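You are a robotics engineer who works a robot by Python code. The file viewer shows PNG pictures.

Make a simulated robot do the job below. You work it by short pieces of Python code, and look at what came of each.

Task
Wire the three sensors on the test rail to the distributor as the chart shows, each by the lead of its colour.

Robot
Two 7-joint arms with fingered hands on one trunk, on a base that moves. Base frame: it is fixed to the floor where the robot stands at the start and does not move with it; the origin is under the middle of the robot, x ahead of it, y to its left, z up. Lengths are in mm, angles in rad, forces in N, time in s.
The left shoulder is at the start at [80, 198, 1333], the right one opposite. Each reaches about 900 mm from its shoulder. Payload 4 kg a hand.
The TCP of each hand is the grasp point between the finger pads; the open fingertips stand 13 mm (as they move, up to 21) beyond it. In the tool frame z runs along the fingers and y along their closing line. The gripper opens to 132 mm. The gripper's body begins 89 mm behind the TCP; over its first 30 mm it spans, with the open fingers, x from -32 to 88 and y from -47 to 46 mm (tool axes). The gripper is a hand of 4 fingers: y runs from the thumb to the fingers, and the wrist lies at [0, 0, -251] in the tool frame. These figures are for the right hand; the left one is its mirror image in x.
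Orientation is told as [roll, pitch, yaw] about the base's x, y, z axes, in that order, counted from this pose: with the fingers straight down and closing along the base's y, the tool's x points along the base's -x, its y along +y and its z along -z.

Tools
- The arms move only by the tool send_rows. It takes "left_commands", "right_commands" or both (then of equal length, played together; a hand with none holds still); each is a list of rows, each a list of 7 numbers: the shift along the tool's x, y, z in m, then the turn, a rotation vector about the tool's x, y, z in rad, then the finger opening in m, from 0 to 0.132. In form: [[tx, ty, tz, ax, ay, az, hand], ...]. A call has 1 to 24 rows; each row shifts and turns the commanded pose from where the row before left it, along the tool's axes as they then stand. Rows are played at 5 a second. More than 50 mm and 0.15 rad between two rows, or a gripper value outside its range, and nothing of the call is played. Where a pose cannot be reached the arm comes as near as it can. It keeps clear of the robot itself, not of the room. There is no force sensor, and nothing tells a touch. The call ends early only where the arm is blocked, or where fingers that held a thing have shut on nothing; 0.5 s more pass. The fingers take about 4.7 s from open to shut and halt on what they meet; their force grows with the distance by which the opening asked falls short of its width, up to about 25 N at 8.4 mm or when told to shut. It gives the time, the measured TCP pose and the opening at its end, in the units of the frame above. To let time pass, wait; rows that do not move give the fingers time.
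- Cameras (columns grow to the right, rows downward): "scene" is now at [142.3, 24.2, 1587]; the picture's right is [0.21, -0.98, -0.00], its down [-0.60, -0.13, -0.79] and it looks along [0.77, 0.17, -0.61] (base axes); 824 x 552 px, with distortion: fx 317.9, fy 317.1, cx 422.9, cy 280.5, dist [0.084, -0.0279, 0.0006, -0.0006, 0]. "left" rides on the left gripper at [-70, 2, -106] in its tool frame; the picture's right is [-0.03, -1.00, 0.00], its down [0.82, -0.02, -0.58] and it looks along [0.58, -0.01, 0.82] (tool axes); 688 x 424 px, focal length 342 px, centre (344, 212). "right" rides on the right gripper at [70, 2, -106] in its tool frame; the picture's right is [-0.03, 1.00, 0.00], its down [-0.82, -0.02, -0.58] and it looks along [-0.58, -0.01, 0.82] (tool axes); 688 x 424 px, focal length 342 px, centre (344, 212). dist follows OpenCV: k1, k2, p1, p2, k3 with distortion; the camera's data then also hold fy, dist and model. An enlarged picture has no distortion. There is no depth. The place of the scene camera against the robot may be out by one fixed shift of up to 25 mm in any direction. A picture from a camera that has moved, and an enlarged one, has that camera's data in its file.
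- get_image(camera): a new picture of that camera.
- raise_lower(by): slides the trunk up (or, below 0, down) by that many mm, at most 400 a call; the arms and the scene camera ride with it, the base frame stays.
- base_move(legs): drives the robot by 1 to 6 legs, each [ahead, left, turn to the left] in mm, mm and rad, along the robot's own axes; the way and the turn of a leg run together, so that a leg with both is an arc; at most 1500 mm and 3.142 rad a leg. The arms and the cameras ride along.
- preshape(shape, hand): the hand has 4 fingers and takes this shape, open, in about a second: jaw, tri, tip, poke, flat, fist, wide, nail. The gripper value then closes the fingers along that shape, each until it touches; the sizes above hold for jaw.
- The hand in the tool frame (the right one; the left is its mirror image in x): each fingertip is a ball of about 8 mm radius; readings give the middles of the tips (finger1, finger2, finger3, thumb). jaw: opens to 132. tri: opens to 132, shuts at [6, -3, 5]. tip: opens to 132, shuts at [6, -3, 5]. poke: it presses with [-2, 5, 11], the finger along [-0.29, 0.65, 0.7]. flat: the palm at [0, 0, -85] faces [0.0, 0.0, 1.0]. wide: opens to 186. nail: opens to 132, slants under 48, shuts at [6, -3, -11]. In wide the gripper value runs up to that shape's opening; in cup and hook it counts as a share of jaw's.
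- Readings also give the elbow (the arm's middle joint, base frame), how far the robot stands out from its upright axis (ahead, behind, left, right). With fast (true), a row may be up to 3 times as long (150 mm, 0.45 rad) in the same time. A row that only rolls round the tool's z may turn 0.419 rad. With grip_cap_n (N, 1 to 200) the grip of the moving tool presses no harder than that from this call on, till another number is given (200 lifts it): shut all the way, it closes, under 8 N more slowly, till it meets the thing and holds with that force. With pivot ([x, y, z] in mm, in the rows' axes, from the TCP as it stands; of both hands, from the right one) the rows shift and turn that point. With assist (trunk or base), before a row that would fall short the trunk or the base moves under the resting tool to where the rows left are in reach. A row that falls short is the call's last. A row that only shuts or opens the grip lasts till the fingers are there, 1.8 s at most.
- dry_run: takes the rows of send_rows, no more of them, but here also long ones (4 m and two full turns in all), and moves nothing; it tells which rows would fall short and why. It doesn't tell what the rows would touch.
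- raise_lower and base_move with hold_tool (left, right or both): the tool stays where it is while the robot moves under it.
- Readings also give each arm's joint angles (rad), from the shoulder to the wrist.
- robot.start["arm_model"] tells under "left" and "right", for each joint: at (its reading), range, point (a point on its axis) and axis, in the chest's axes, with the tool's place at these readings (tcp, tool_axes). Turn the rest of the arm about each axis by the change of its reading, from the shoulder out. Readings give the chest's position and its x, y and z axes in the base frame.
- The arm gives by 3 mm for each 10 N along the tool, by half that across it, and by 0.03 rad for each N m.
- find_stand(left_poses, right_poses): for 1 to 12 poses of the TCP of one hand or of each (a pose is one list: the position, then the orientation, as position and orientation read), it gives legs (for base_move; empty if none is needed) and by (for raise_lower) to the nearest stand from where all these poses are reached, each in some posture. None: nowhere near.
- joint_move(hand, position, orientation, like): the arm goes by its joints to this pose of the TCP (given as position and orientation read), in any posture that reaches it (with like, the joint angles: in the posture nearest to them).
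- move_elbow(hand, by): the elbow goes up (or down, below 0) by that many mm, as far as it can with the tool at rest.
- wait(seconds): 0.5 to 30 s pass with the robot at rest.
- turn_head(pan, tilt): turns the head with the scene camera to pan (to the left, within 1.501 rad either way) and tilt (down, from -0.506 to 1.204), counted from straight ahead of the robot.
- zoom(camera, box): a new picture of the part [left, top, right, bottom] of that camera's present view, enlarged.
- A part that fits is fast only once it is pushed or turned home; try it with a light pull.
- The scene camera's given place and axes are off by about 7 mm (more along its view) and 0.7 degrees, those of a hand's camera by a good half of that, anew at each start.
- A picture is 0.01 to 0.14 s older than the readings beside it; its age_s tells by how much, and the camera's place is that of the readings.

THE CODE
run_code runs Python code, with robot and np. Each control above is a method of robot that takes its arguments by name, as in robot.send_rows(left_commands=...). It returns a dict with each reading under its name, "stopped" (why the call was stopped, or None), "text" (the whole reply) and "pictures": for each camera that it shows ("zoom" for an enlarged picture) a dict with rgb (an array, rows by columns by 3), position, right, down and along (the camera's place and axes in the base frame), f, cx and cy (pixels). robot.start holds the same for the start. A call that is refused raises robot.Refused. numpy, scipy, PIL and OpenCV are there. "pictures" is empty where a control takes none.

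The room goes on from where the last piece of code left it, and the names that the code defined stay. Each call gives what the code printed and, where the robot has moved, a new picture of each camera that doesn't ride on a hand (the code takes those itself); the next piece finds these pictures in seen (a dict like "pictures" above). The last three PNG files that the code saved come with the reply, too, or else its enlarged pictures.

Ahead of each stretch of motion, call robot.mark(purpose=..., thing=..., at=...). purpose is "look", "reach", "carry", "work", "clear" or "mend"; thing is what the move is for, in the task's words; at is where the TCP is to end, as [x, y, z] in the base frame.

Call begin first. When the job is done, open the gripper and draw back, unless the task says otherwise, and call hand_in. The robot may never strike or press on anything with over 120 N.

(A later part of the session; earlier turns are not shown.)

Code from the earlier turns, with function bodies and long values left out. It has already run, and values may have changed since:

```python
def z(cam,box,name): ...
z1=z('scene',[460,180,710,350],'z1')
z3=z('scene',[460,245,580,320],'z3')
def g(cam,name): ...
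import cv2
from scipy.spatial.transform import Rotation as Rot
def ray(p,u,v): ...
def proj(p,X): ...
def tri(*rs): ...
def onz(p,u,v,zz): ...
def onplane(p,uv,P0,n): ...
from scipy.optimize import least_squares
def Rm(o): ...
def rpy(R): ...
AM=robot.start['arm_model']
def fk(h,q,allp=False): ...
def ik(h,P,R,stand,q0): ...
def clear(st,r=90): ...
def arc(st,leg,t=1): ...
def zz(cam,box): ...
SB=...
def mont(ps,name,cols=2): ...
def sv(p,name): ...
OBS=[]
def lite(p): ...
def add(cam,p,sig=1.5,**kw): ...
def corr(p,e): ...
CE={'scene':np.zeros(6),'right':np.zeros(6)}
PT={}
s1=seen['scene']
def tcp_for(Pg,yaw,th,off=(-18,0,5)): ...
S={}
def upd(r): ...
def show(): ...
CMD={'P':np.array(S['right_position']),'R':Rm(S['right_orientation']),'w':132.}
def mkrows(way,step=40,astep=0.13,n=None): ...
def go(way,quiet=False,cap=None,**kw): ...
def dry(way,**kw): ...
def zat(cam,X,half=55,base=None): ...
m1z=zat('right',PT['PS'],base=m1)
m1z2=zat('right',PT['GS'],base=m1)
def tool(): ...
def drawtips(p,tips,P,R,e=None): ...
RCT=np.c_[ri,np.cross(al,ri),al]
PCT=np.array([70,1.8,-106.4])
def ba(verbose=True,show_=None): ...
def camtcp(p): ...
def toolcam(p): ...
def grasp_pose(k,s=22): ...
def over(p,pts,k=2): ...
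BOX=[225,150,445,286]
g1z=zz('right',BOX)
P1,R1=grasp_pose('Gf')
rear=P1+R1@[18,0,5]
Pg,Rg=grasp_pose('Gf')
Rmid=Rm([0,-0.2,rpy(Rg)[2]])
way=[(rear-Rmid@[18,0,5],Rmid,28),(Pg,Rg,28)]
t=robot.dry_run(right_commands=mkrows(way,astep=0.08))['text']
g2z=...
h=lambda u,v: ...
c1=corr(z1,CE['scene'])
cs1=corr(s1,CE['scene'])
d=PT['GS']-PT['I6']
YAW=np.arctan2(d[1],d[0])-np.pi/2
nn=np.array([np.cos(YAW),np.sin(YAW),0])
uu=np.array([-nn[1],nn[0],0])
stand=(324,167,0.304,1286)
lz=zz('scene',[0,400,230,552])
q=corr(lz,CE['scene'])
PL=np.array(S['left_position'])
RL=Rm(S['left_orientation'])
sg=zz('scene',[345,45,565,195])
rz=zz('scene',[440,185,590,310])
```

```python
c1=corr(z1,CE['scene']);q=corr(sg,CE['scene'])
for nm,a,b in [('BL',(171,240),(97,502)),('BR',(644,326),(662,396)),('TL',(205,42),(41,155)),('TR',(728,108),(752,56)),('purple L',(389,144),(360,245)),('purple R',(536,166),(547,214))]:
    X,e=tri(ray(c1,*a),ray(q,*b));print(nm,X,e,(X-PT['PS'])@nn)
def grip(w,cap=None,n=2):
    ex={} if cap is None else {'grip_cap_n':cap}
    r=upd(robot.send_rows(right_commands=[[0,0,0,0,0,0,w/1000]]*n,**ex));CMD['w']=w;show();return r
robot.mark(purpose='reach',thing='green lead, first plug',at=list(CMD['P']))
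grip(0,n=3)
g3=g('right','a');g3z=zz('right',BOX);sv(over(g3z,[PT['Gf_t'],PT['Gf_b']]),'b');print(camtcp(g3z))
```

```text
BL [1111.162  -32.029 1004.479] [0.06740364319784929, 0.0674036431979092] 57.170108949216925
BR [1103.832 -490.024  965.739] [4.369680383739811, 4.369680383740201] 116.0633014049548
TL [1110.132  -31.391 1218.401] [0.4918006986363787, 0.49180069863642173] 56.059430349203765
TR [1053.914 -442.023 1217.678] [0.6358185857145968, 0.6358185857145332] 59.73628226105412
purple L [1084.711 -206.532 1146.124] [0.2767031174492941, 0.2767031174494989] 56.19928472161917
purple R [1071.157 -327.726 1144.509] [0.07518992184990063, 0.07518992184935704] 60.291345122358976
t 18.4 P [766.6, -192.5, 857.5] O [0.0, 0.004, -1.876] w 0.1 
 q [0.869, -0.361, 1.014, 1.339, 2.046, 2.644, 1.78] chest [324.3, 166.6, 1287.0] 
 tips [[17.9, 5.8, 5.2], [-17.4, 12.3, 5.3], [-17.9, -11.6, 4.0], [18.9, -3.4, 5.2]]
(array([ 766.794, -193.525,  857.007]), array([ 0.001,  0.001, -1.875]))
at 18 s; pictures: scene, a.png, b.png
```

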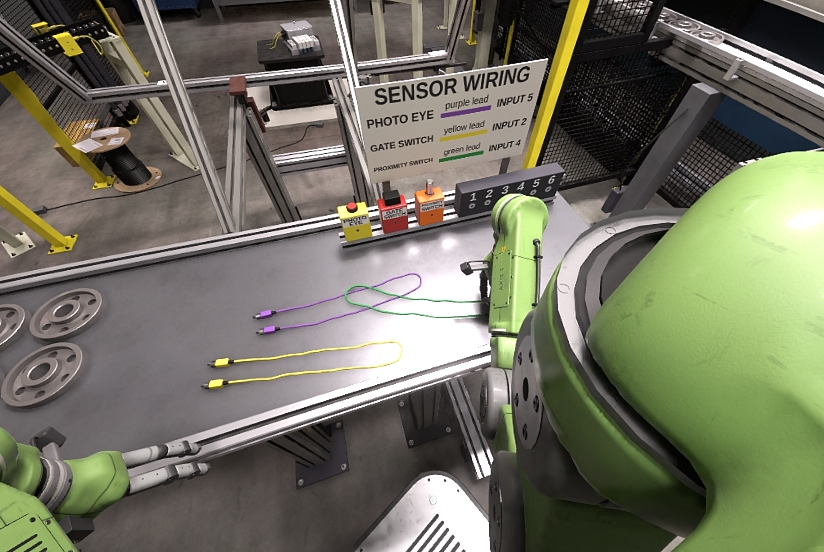

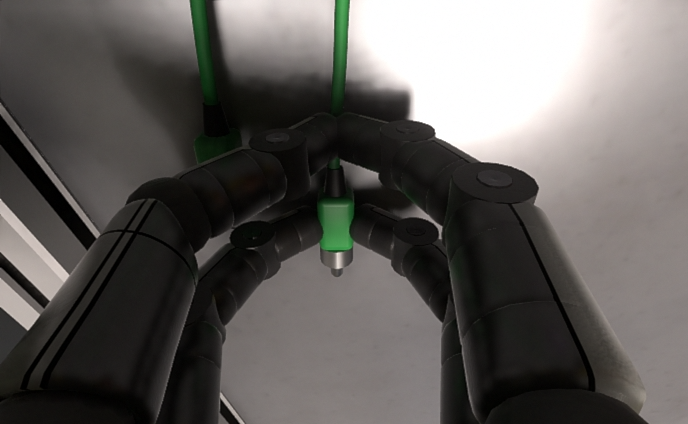

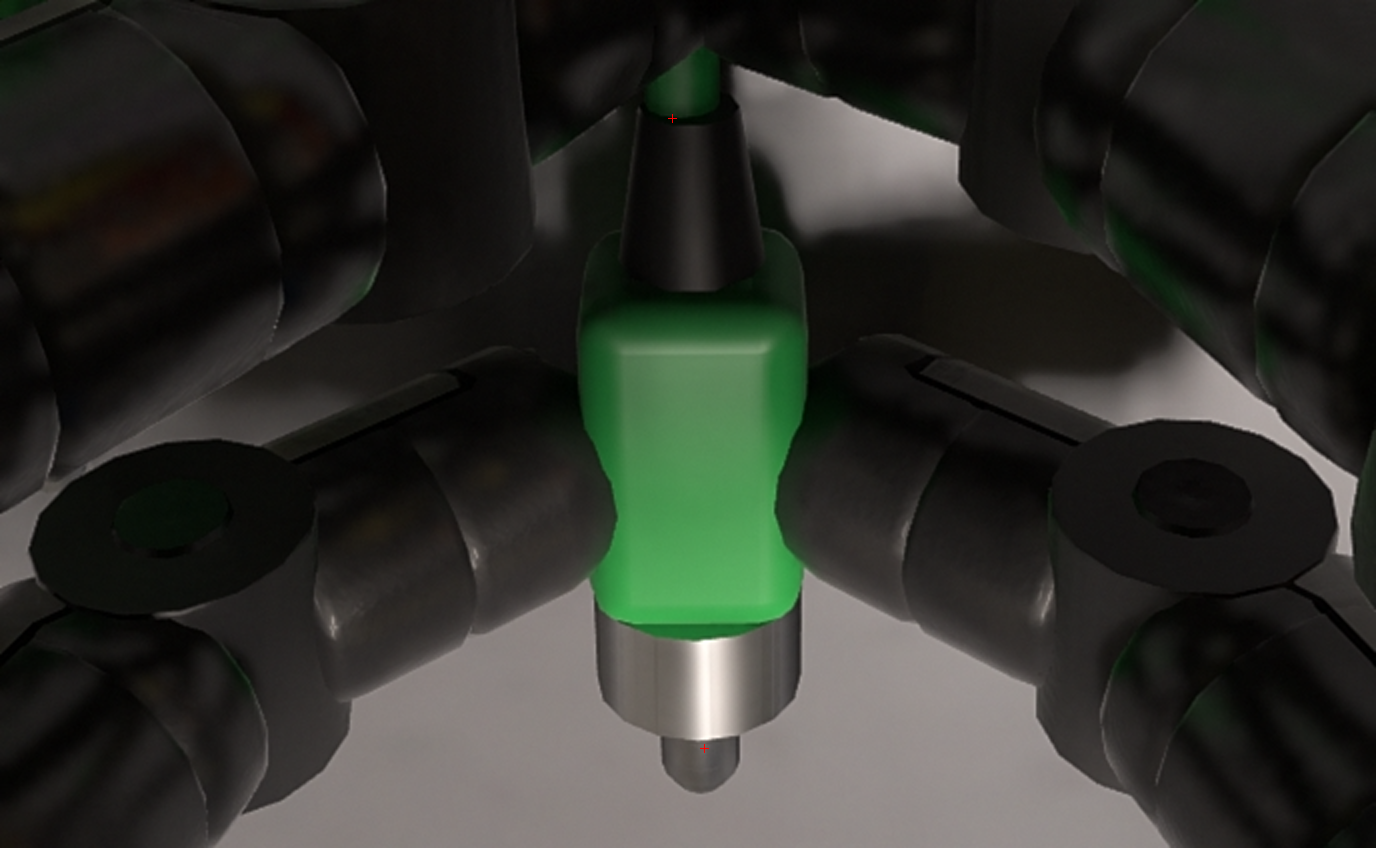

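```python
q=toolcam(g2z)
zax=856.8-848.1  # plug axis in tool z as it lay
FE={'boot':((676,142),3.1),'base':((685,302),4.7),'body':((698,614),6.8),'slv':((704,722),7.0),'pin':((708,763),1.5)}
ez=np.array([0,0,1.])
tipx=onplane(q,h(708,752),ez*zax,ez);print('tip',tipx,'boot',onplane(q,h(676,120),ez*zax,ez))
MOD={}
for k,(uv,up) in FE.items():
    X=onplane(q,h(*uv),ez*(zax-up),ez);MOD[k]=np.array([X[0]-tipx[0],0,-up]);print(k,X,MOD[k])
for k,a,b,up in [('slvw',(602,640),(803,635),0),('bodyw',(573,350),(800,345),4.5)]:
    A=onplane(q,h(*a),ez*(zax-up),ez);B=onplane(q,h(*b),ez*(zax-up),ez);MOD[k]=np.array([(A[0]+B[0])/2-tipx[0],(B[1]-A[1])/2,-up]);print(k,MOD[k])
PIV=np.array([-18,0,5.5])
def fitplug(p,tip0,**fe):
    """plug pose in the tool frame; tip0 = where the tip lay in the tool frame before the grip"""
    q=toolcam(p);pv=PIV-tip0;pv[1]=0
    def f(x):
        R=Rot.from_rotvec([0,x[3],x[4]]).as_matrix();r=[]
        for k,v in fe.items():
            m=MOD[k]
            if k.endswith('w'):
                a=proj(q,x[:3]+R@(m*[1,-1,1]))[0];b=proj(q,x[:3]+R@m)[0]
                r+=[((b-a)-(v[1]-v[0])/2)/0.7,((a+b)/2-((v[0]+v[1])/2-.5)/2)/0.7]
            else: r+=list((proj(q,x[:3]+R@m)-h(*v))/[1.0 if k in('pin','boot') else 3,1.0])
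        r+=list((x[:3]+R@pv-PIV)/[0.8,3,0.8])
        return np.array(r)
    s=least_squares(f,np.r_[tip0,0,0]);x=s.x
    ax=Rot.from_rotvec([0,x[3],x[4]]).apply([-1,0,0])
    print('tip',x[:3],'axis',ax,'nose-up deg',np.degrees(-ax[2]),'res',s.fun)
    return x[:3],ax
TIP,AX=fitplug(g3z,tipx,boot=(687,126),base=(693,293),body=(696,624),slv=(699,740),pin=(701,793),slvw=(596,801),bodyw=(578,807))
def ins_pose(sock,gap,roll=0,tip=None,ax=None,lev=1.0):
    tip=TIP if tip is None else tip;ax=AX if ax is None else ax
    R=Rm([roll,0,YAW]);c=np.cross(R@ax,nn)
    R=Rot.from_rotvec(lev*c/max(np.linalg.norm(c),1e-9)*np.arcsin(np.linalg.norm(c))).as_matrix()@R
    return sock-nn*gap-R@tip,R
Pa,Ra=ins_pose(PT['PS'],50,lev=0)
robot.mark(purpose='carry',thing='green lead, plug for the proximity switch',at=list(ins_pose(PT['PS'],0,lev=0)[0]))
P0,Rr=CMD['P'],CMD['R']
way=[(P0+[2,0,22],Rr,0),(P0+[70,5,55],Rm([0,0,-1.25]),0),(Pa,Ra,0)]
t=robot.dry_run(right_commands=mkrows(way,step=20))['text'];print(t)
if 'every row' in t:
    go(way,step=20)
    a1=g('right','a');BOX2=[225,150,445,286];a1z=zz('right',BOX2);sv(over(a1z,[]),'b');a1s=zat('right',PT['PS'],base=a1);sv(over(a1s,[PT['PS']],1),'c');print(camtcp(a1))
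```

```text
tip [-47.406  -0.448   8.7  ] boot [ 4.404 -0.369  8.7  ]
boot [ 4.623 -0.26   5.6  ] [52.029  0.    -3.1  ]
base [-5.332 -0.134  4.   ] [42.074  0.    -4.7  ]
body [-28.149  -0.235   1.9  ] [19.257  0.    -6.8  ]
slv [-37.628  -0.21    1.7  ] [ 9.779  0.    -7.   ]
pin [-47.02   -0.404   7.2  ] [ 0.386  0.    -1.5  ]
slvw [11.132  7.035  0.   ]
bodyw [38.656  6.905 -4.5  ]
tip [-47.009  -0.842   5.151] axis [-0.996 -0.025 -0.086] nose-up deg 4.90172277287937 res [ 0.801  0.59  -0.429 -0.322 -0.183 -0.614 -0.359  0.058 -0.145  0.247
 -0.435  0.56  -0.593 -0.768  0.692 -0.034 -1.277]
every row is in reach
right fingertips at the last pose, as now bent (base frame): [[922.0, -139.0, 917.0], [958.0, -138.0, 917.0], [955.0, -162.0, 918.0], [919.0, -148.0, 917.0]]
t 22.0 P [938.7, -148.1, 921.7] O [0.0, 0.004, -0.142] w 0.1 
 q [0.606, 0.188, 1.101, 0.613, 2.199, 2.447, 0.468] chest [325.2, 166.6, 1287.0] 
 tips [[17.5, 6.1, 6.4], [-17.4, 12.3, 5.3], [-17.9, -11.6, 4.0], [18.9, -3.4, 5.2]]
 err [ 0.24  -0.359 -0.063] [0.001 0.004 0.003]
(array([ 938.353, -147.439,  920.92 ]), array([ 0.002,  0.001, -0.144]))
at 24 s; pictures: scene, a.png, b.png, c.png
```

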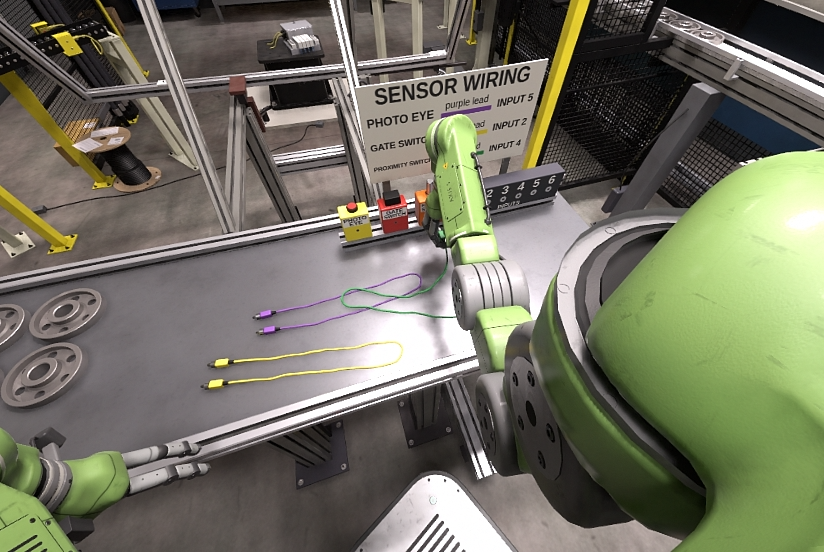

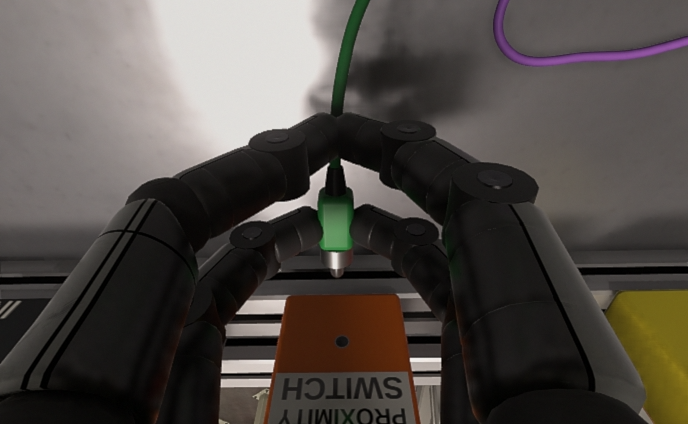

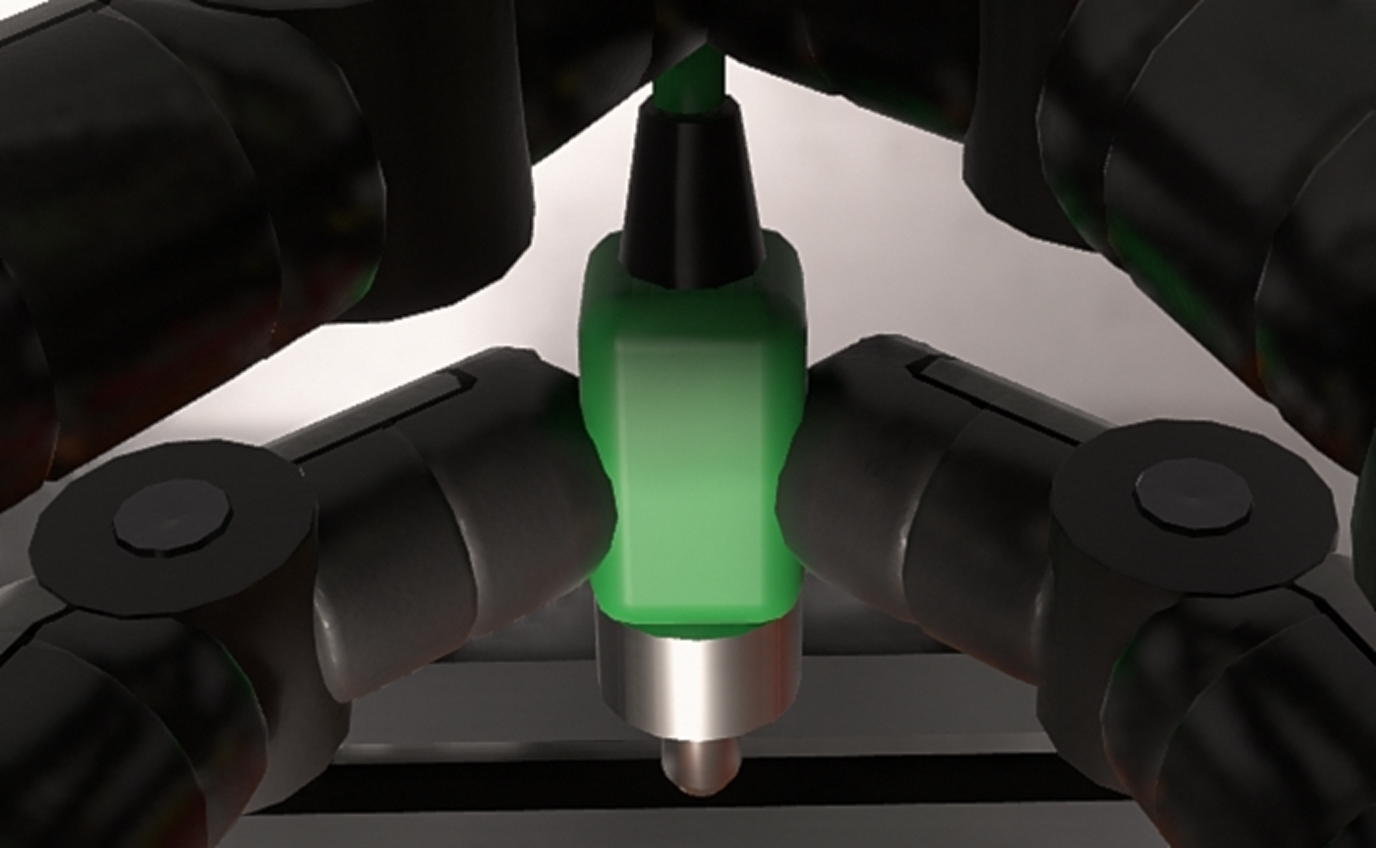

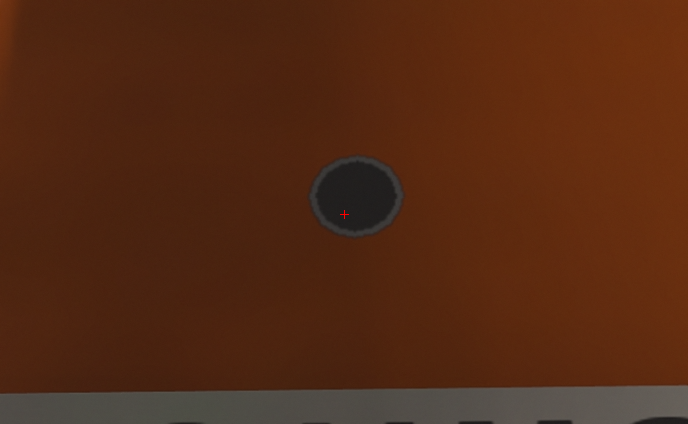

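```python
add('right',a1s,1,PS=(356,196))
s=ba(show_=['GS','PS','I5'])
TIP,AX=fitplug(a1z,tipx,boot=(689,123),base=(693,290),body=(696,624),slv=(699,742),pin=(701,796),slvw=(596,801),bodyw=(578,807))
P,R=ins_pose(PT['PS'],10,lev=0.5);print(P,rpy(R))
go([(P,R,0)],step=12)
a2=g('right','a');BOX3=[250,200,430,311];a2z=zz('right',BOX3);sv(over(a2z,[PT['PS']]),'b');print(camtcp(a2))
sv(zat('scene',PT['PS'],50),'c')
```

```text
GS [1047.851  -62.812  916.427] [1.243 0.524 0.866]
I5 [ 990.538 -458.569  916.406] [1.164 1.429 0.885]
PS [1033.43  -161.884  916.423] [1.095 0.623 0.871]
cost 23.50787763438151 122 {'scene': array([-6.75 , -1.384, 20.168, 19.94 , -5.993,  0.304]), 'right': array([ 4.322,  3.256,  6.092,  2.606, -5.753, -2.007])} [0.36  0.329 0.241 0.002 0.002 0.002]
tip [-46.937  -0.851   4.76 ] axis [-0.995 -0.026 -0.098] nose-up deg 5.643199493828299 res [ 0.326  0.551 -0.308 -0.105 -0.17  -0.651 -0.384 -0.279 -0.296  0.453
 -0.199  0.519 -0.672 -0.321  0.79  -0.029 -1.285]
[ 977.407 -153.46   923.492] [ 0.     0.049 -0.132]
t 29.0 P [977.0, -152.8, 923.2] O [0.002, 0.045, -0.134] w 0.1 
 q [0.592, 0.468, 0.878, 0.482, 2.236, 2.388, 0.513] chest [324.9, 166.3, 1285.9] 
 tips [[17.5, 6.1, 6.4], [-17.4, 12.3, 5.3], [-17.9, -11.6, 4.0], [18.9, -3.4, 5.2]]
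 err [-0.407  0.66  -0.292] [ 0.001 -0.005 -0.002]
(array([ 978.14, -153.45,  924.49]), array([ 0.003,  0.044, -0.132]))
at 31 s; pictures: scene, a.png, b.png, c.png
```

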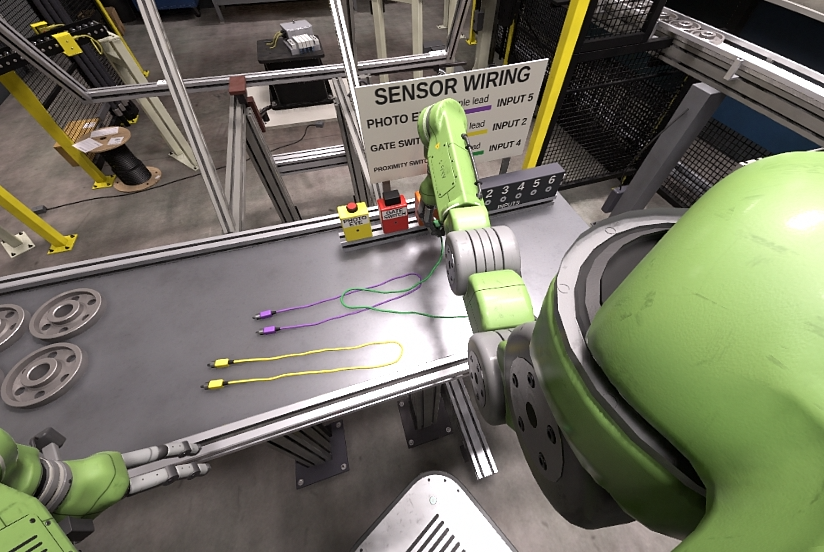

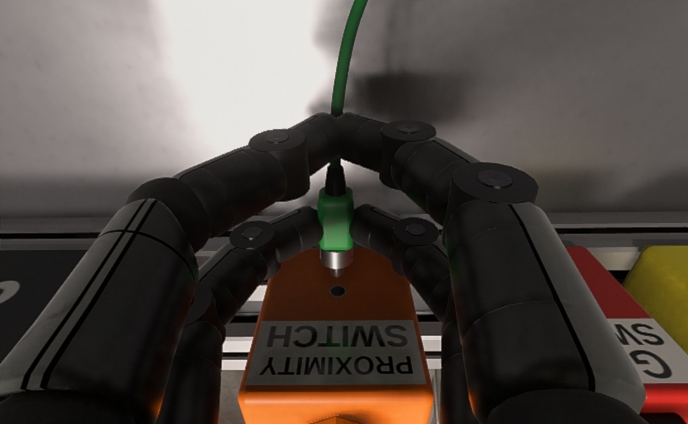

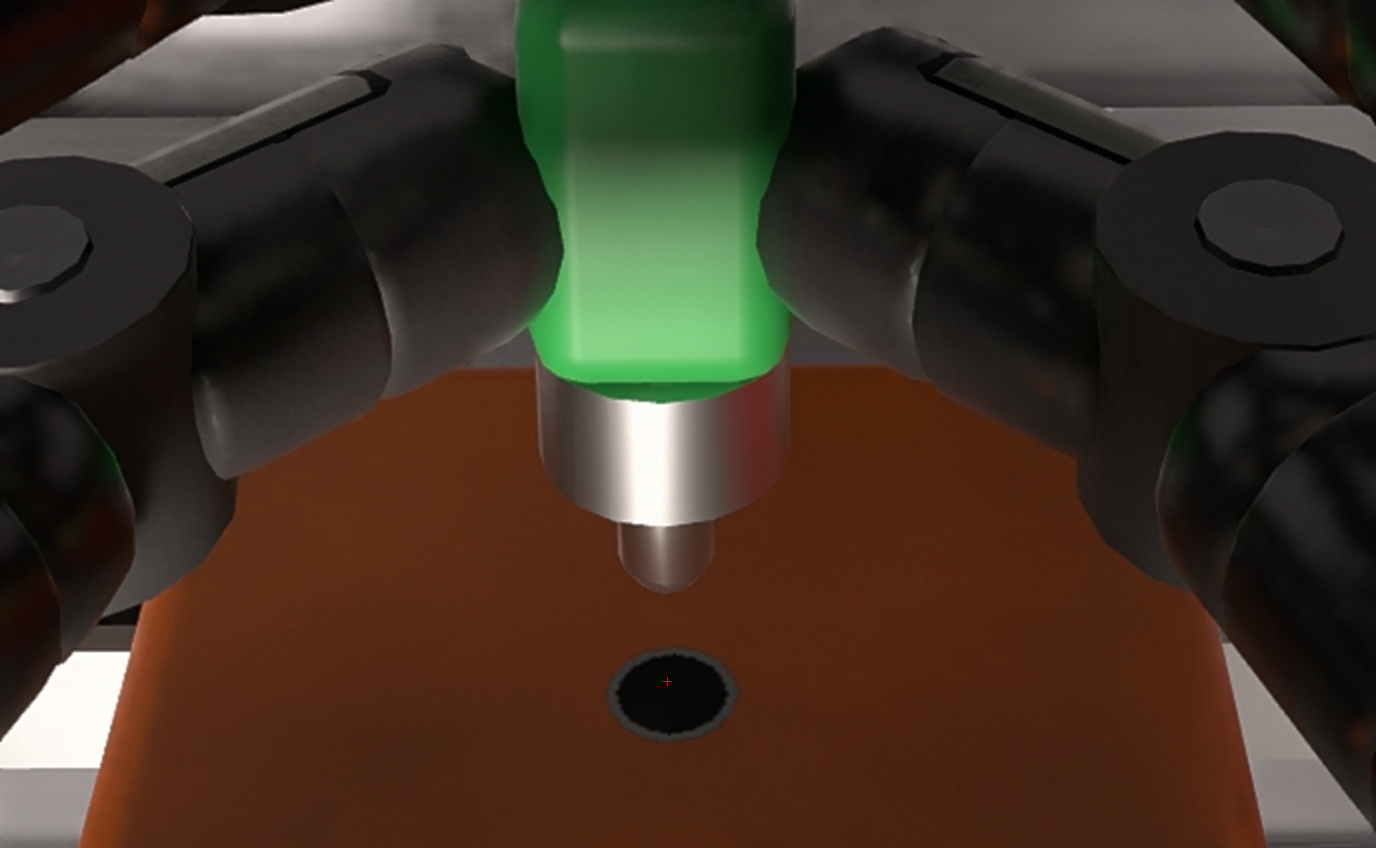

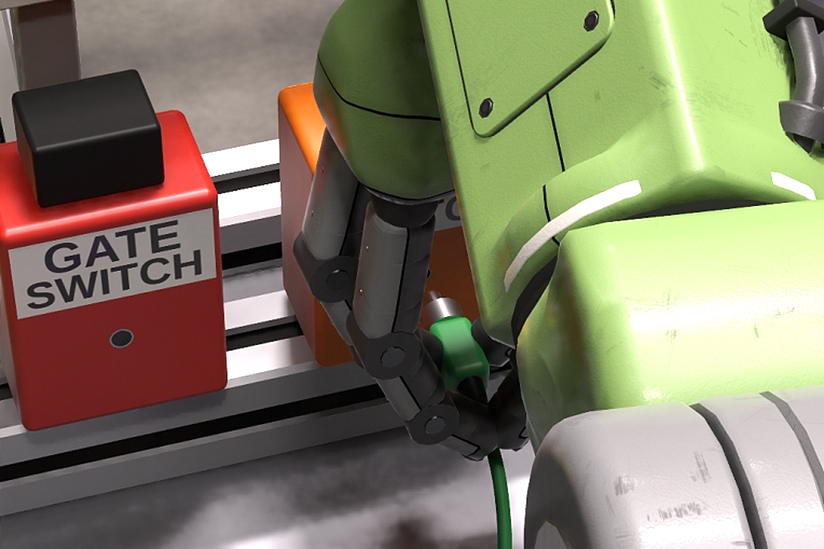

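```python
def fused(p,Pc=None,Rc=None,Pr=None,Or=None):
    """camera data with the pose averaged over command, reading and camera reading"""
    Pc=CMD['P'] if Pc is None else Pc;Rc=CMD['R'] if Rc is None else Rc
    Pr=S['right_position'] if Pr is None else Pr;Or=S['right_orientation'] if Or is None else Or
    P2,O2=camtcp(p)
    P=(Pc+np.array(Pr)+P2)/3;R=Rot.from_matrix([Rm(Or),Rm(O2)]).mean().as_matrix()
    q=dict(p);q['position']=P+R@PCT;q['right'],q['down'],q['along']=(R@RCT).T;q['P']=P;q['R']=R
    return q
a2f=fused(a2z)
OBS.pop()
a1f=fused(a1s,Pa,Ra,[938.7,-148.1,921.7],[0,0.004,-0.142])
add('right',a1f,1,PS=(356,196));add('right',a2f,1,PS=h(672.5,694))
a2l=zz('right',[225,280,455,422]);sv(over(a2l,[]),'a')
sv(cv2.resize(a1['rgb'][280:424,240:460],None,fx=6,fy=6,interpolation=cv2.INTER_CUBIC),'b')
s=ba(show_=['GS','PS','I5'])
def rel(pf,uv,sock):
    q=corr(pf,CE['right']);o,d=ray(q,*uv);X=o+d*((sock-o)@d)
    e=X-(pf['P']+pf['R']@TIP);print('socket - tip: along %.2f left %.2f up %.2f'%(e@nn,e@uu,e[2]));return e
e=rel(a2f,h(672.5,694),PT['PS'])
for pf,w in ((a1f,93),(a2f,131/2),(m1z2,67)):
    q=corr(pf,CE['right']);print('ring dia',w/q['f']*((PT['GS' if pf is m1z2 else 'PS']-q['position'])@q['along']))
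```

```text
GS [1047.712  -62.751  916.624] [1.113 0.45  0.846]
I5 [ 990.483 -458.408  916.604] [1.104 1.288 0.866]
PS [1033.314 -161.778  916.626] [0.963 0.501 0.852]
cost 22.92720647927783 124 {'scene': array([-6.713, -1.201, 20.22 , 20.164, -6.056,  0.182]), 'right': array([ 4.309,  3.239,  6.089,  2.477, -5.653, -2.051])} [0.349 0.317 0.24  0.002 0.002 0.002]
socket - tip: along 9.48 left 0.16 up -0.44
ring dia 7.8202435844033165
ring dia 7.891582669638938
ring dia 8.257852926278487
at 34 s; pictures: a.png, b.png
```

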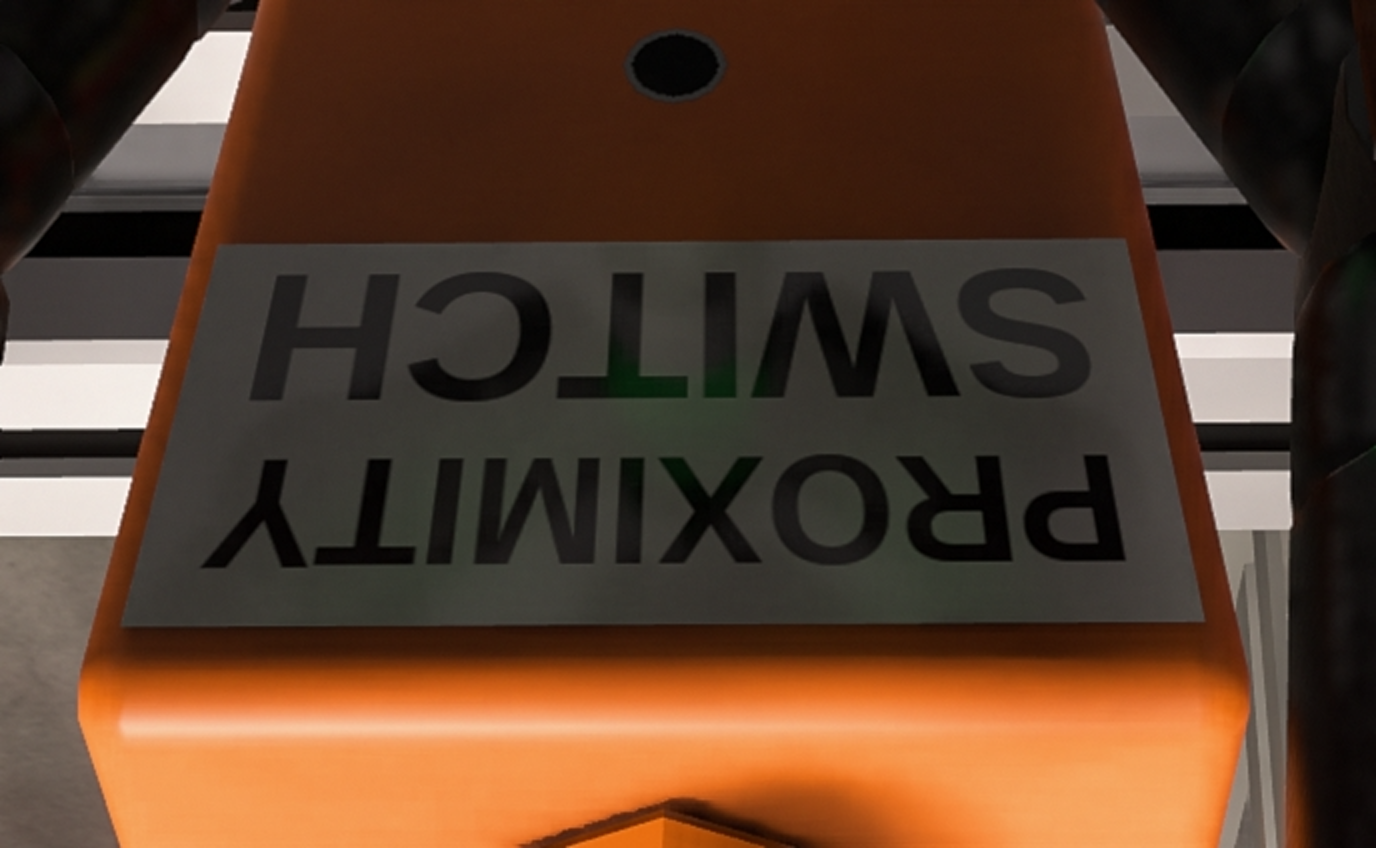

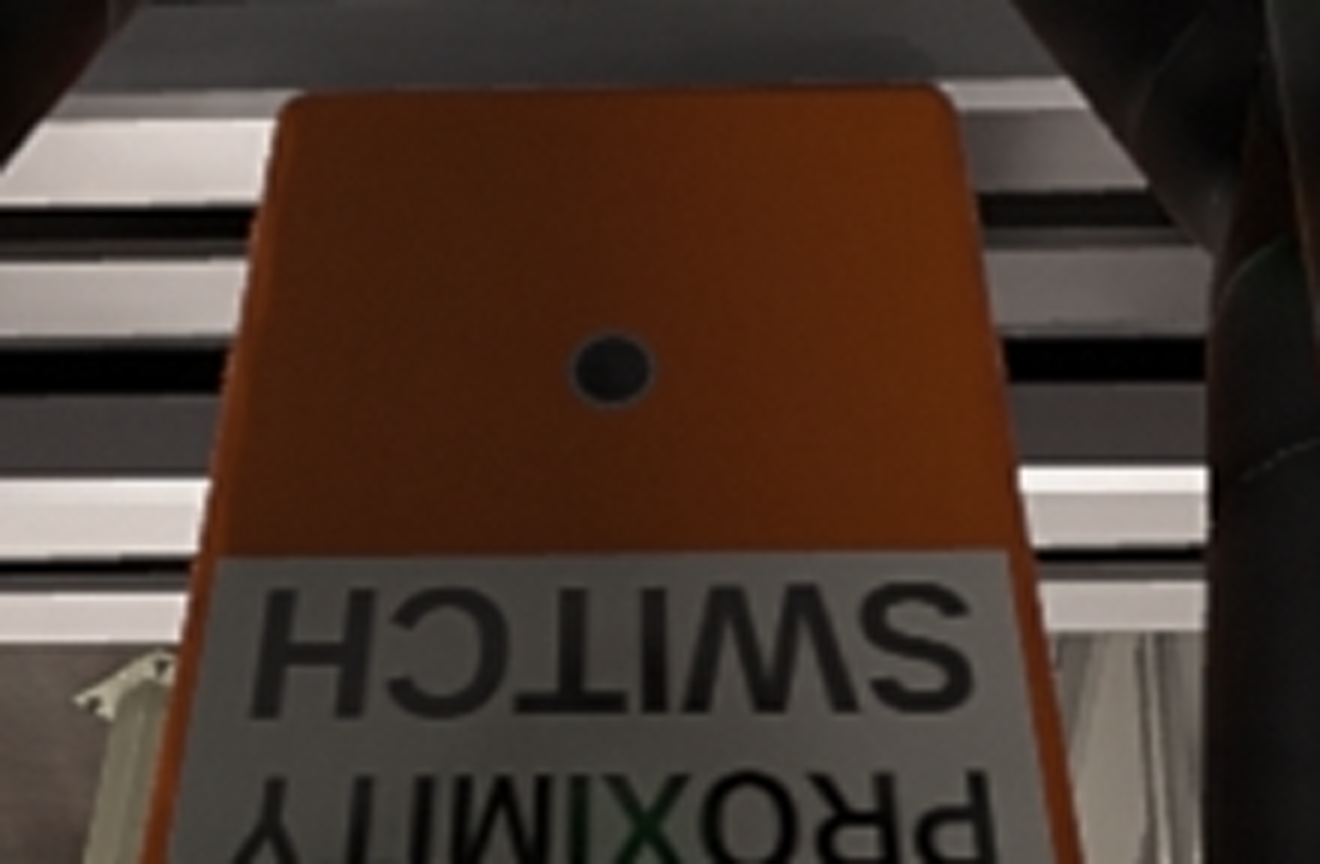

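```python
a1F=fused(a1,Pa,Ra,[938.7,-148.1,921.7],[0,0.004,-0.142])
for pf,a,b,cam in ((fused(a2l),h(219,245),h(1126,238),'right'),(a1F,(240+218.5/6-.5,280+557.5/6-.5),(240+1007.5/6-.5,280+549.5/6-.5),'right'),(m1z,(170,351),(614,295),'right'),(SB['s'],(447,299),(624.5,261.5),'scene'),(z3,(498,317),(640,346),'scene')):
    q=corr(pf,CE[cam]);A=onplane(q,a,PT['PS'],nn);B=onplane(q,b,PT['PS'],nn);print(np.linalg.norm(A-B),(A+B)/2-PT['PS'],(PT['PS']-q['position'])@nn)
Pm=CMD['P']+e;Rin=CMD['R']   # TCP with the pin's tip at the socket's mouth
robot.mark(purpose='work',thing='green plug into the proximity switch',at=list(Pm+nn*9))
go([(Pm-nn*3,Rin,0),(Pm+nn*3.5,Rin,0)],step=3)
a3z=zz('right',BOX3);sv(over(a3z,[]),'a');print(camtcp(a3z))
```

```text
63.745278097010896 [ 0.043  0.296 16.494] 115.49045813179664
64.12942007314422 [ 0.019  0.128 16.159] 159.3229236992645
64.02371391468567 [-0.016 -0.112 16.974] 278.0718547699301
64.0603012893357 [-0.329 -2.256 15.297] 654.1272219742823
63.24155253230298 [ 0.196  1.345 13.403] 895.2597272683574
t 35.8 P [989.1, -154.4, 923.1] O [0.004, 0.048, -0.133] w 0.1 
 q [0.588, 0.548, 0.794, 0.463, 2.264, 2.349, 0.541] chest [324.8, 166.6, 1285.9] 
 tips [[17.5, 6.1, 6.4], [-17.4, 12.3, 5.3], [-17.9, -11.6, 4.0], [18.9, -3.4, 5.2]]
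 err [-1.177  0.775  0.048] [ 0.003 -0.002 -0.001]
(array([ 988.445, -155.461,  923.769]), array([ 0.003,  0.046, -0.131]))
at 36 s; pictures: scene, a.png
```

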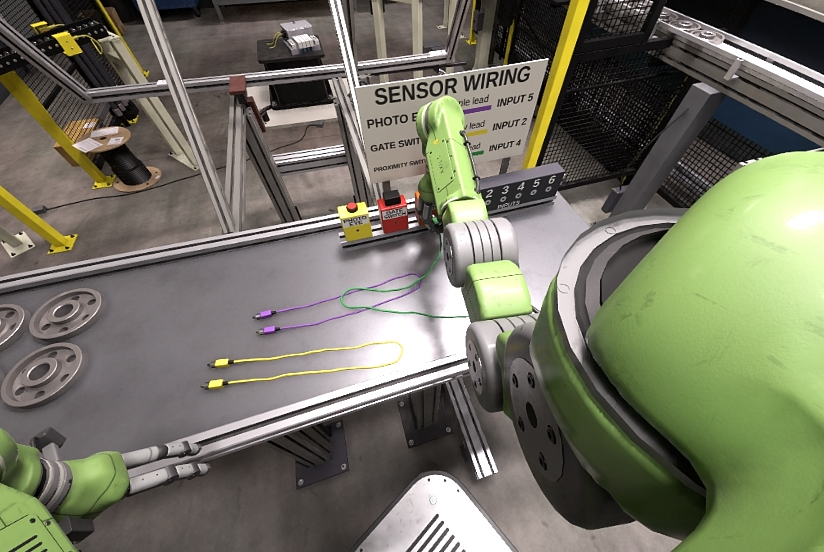

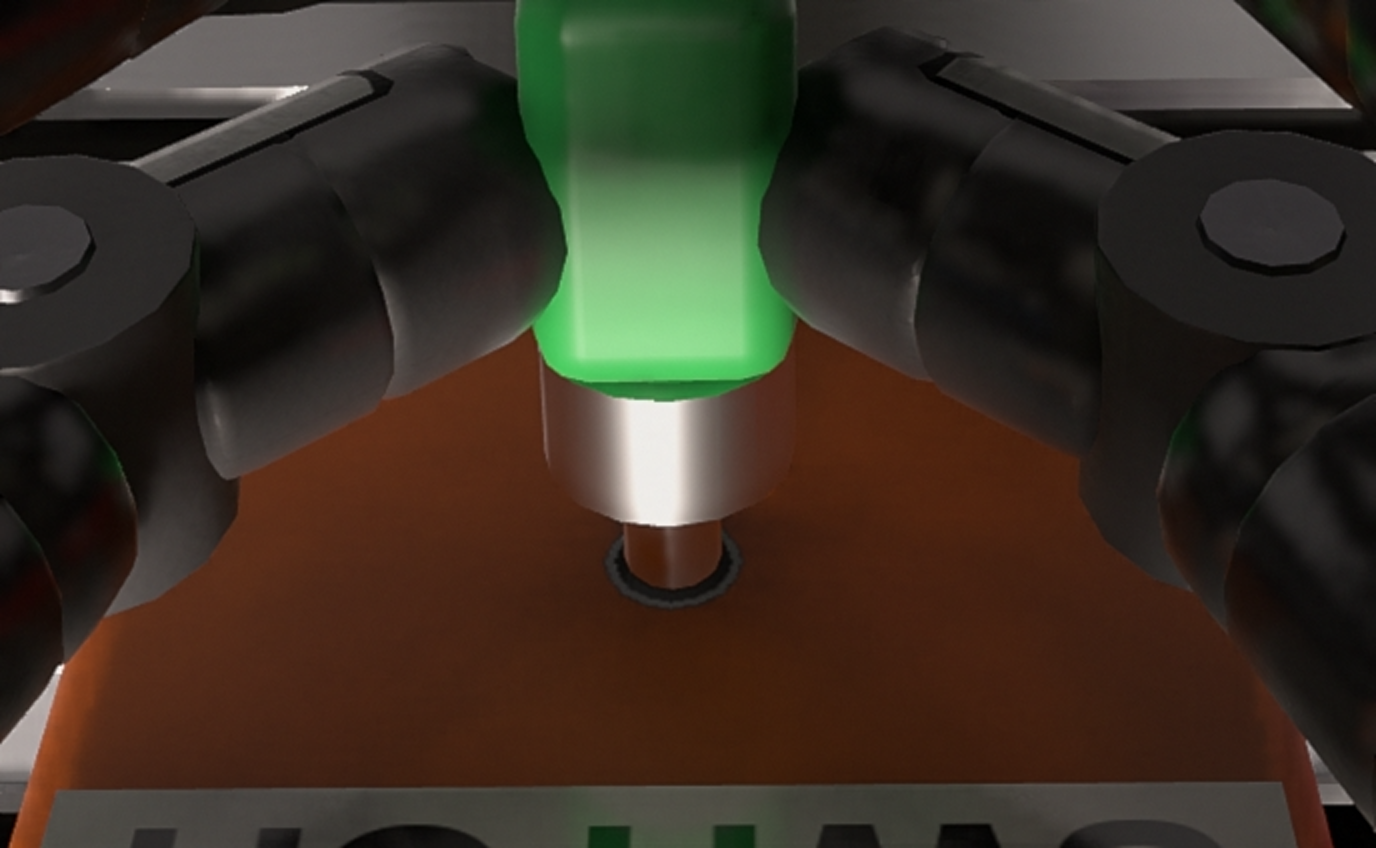

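```python
go([(Pm+nn*12,Rin,0)],step=2)
a4z=zz('right',BOX3);sv(over(a4z,[]),'a');print(camtcp(a4z));a4=g('right','b')
```

```text
t 40.7 P [994.6, -154.6, 922.9] O [0.005, 0.053, -0.136] w 0.1 
 q [0.586, 0.6, 0.74, 0.449, 2.279, 2.328, 0.56] chest [323.9, 165.7, 1285.9] 
 tips [[17.5, 6.1, 6.4], [-17.4, 12.3, 5.3], [-17.9, -11.6, 4.0], [18.9, -3.4, 5.2]]
 err [-4.088  1.802 -0.152] [ 0.005  0.003 -0.004]
(array([ 994.763, -154.682,  924.419]), array([ 0.005,  0.052, -0.135]))
at 41 s; pictures: scene, a.png, b.png
```

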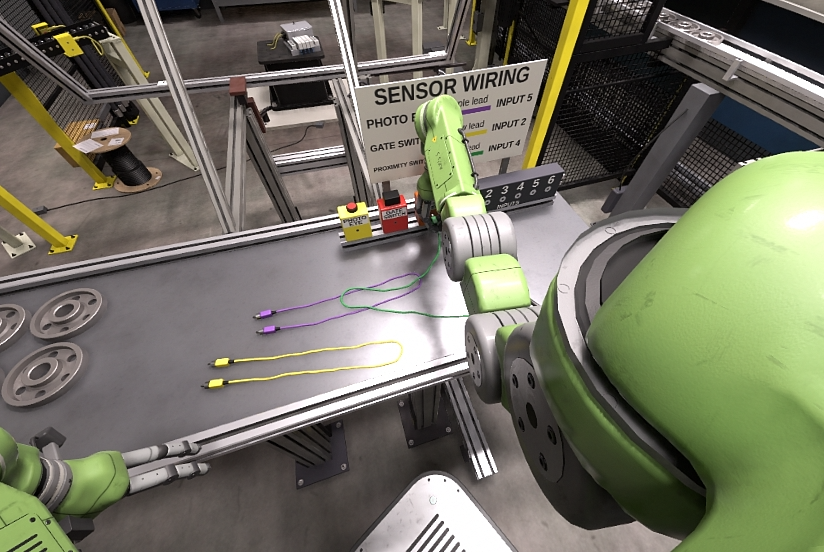

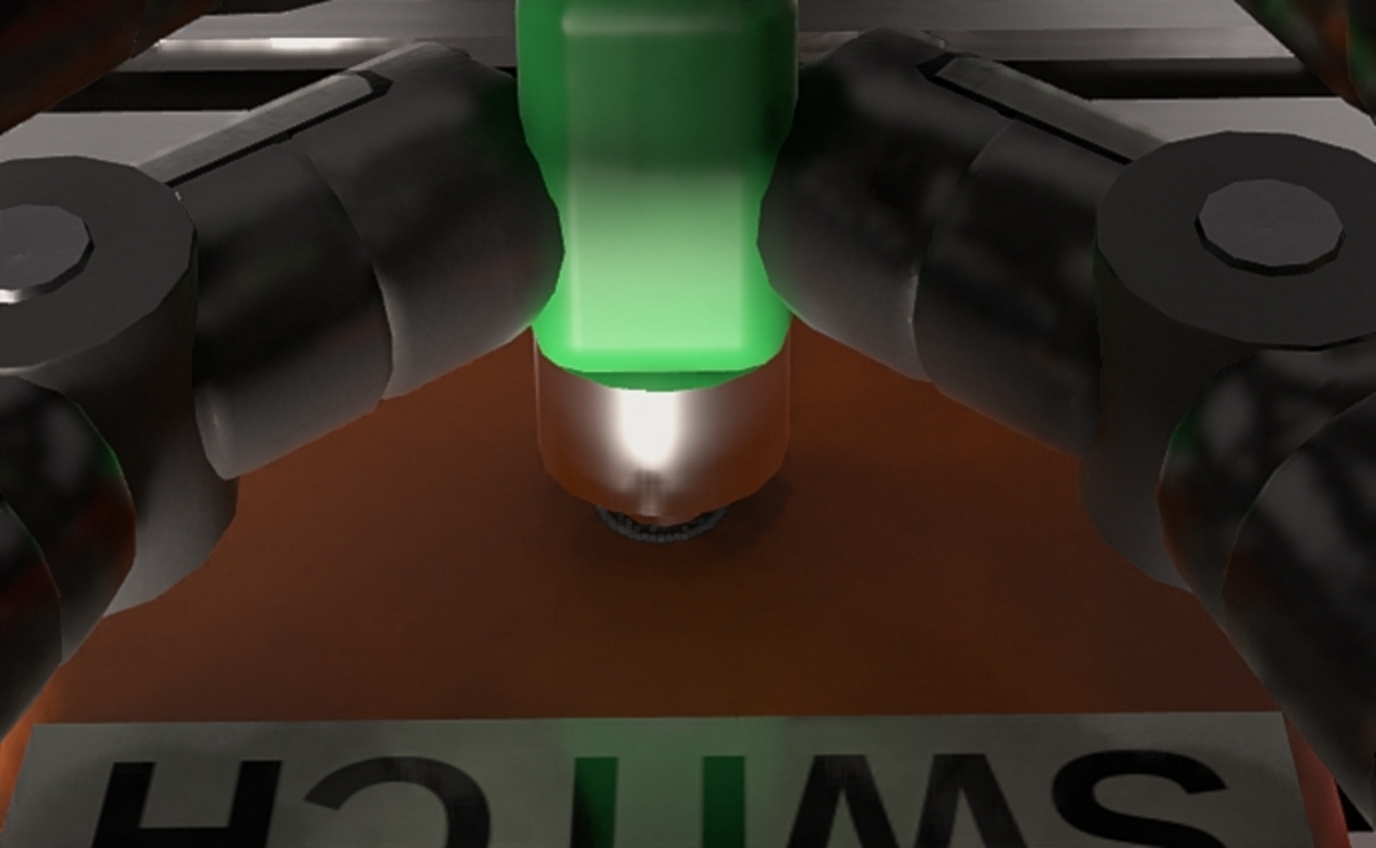

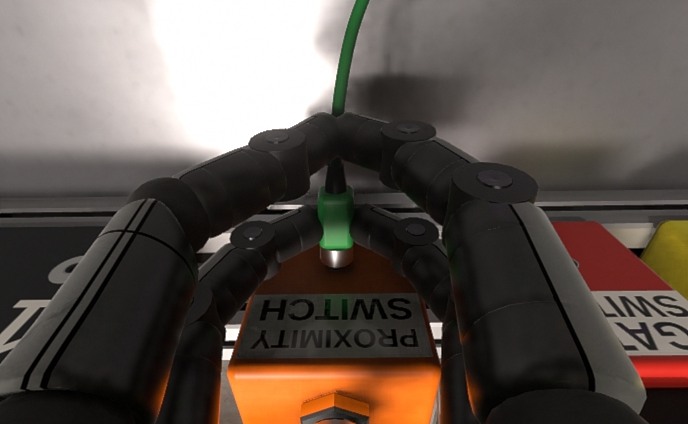

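```python
go([(Pm+nn*16,Rin,0)],step=2)
a5z=zz('right',BOX3);sv(over(a5z,[]),'a');print(camtcp(a5z))
```

```text
t 41.6 P [998.4, -157.4, 925.1] O [0.004, 0.053, -0.136] w 0.1 
 q [0.585, 0.63, 0.709, 0.44, 2.288, 2.314, 0.571] chest [323.5, 165.8, 1285.9] 
 tips [[17.5, 6.1, 6.4], [-17.4, 12.3, 5.3], [-17.9, -11.6, 4.0], [18.9, -3.4, 5.2]]
 err [-4.246 -0.42   2.048] [ 0.004  0.003 -0.004]
(array([ 997.979, -155.952,  923.804]), array([ 0.003,  0.05 , -0.134]))
at 42 s; pictures: scene, a.png
```

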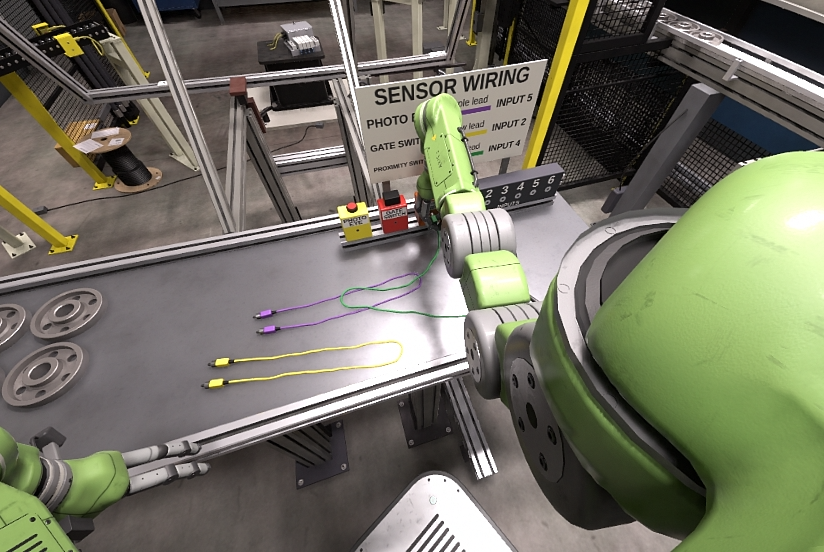

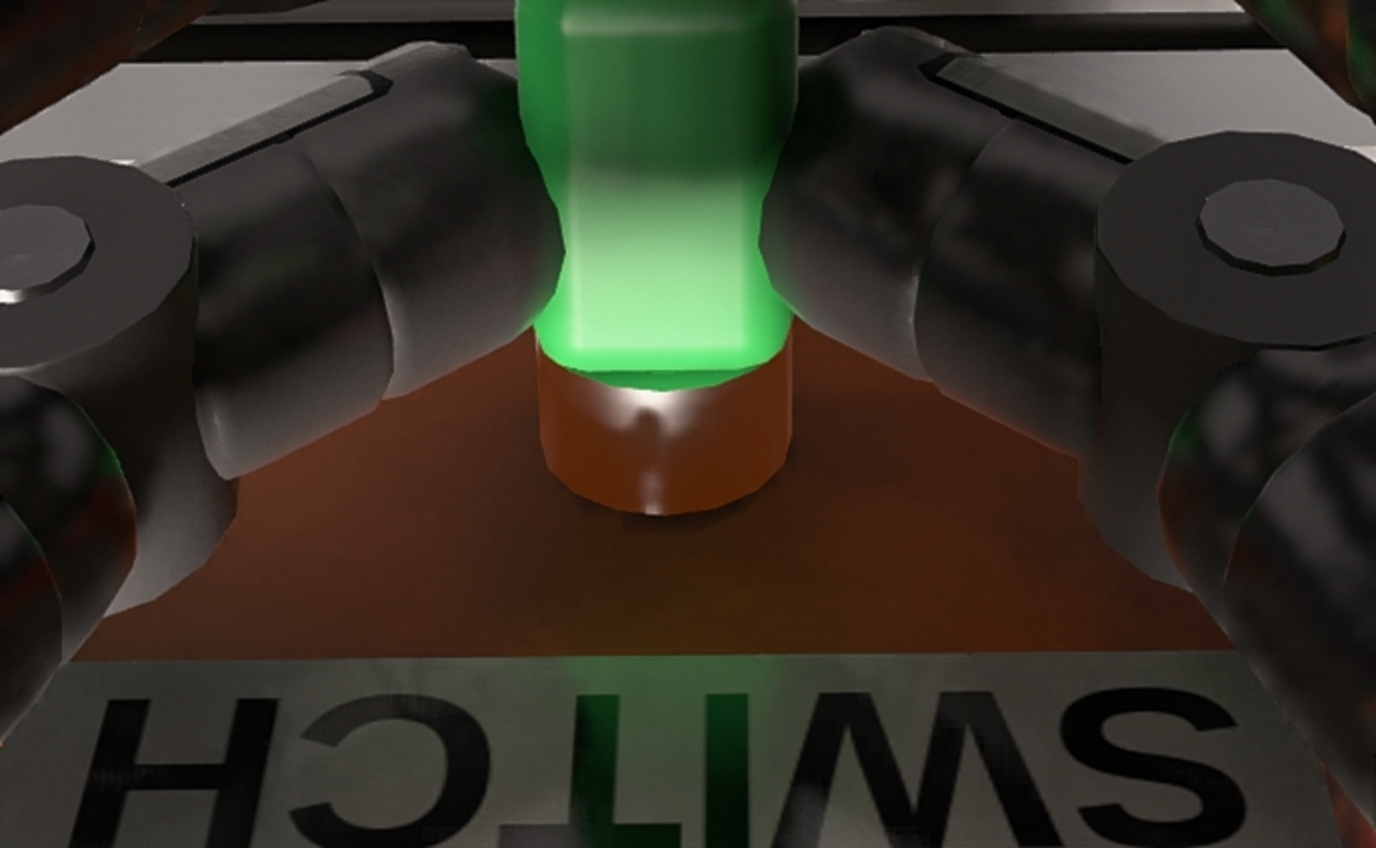

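```python
go([(Pm+nn*18.5,Rin,0)],step=2)
a6z=zz('right',BOX3);sv(over(a6z,[]),'a');print(camtcp(a6z))
go([(Pm+nn*9.8,Rin,0)],step=3)
a7z=zz('right',BOX3);sv(over(a7z,[]),'b');print(camtcp(a7z))
```

```text
t 42.3 P [998.8, -157.2, 925.4] O [0.006, 0.053, -0.136] w 0.1 
 q [0.585, 0.644, 0.693, 0.435, 2.292, 2.309, 0.578] chest [320.8, 168.1, 1285.8] 
 tips [[17.5, 6.1, 6.4], [-17.4, 12.3, 5.3], [-17.9, -11.6, 4.0], [18.9, -3.4, 5.2]]
 err [-6.32   0.141  2.348] [ 0.006  0.003 -0.004]
(array([ 999.182, -155.492,  924.035]), array([ 0.004,  0.053, -0.137]))
t 43.4 P [997.3, -155.9, 923.4] O [0.004, 0.048, -0.134] w 0.1 
 q [0.586, 0.592, 0.749, 0.456, 2.276, 2.332, 0.555] chest [325.6, 165.9, 1286.4] 
 tips [[17.5, 6.1, 6.4], [-17.4, 12.3, 5.3], [-17.9, -11.6, 4.0], [18.9, -3.4, 5.2]]
 err [0.789 0.184 0.348] [ 0.003 -0.002 -0.002]
(array([ 996.084, -156.124,  923.894]), array([ 0.003,  0.046, -0.132]))
at 43 s; pictures: scene, a.png, b.png
```

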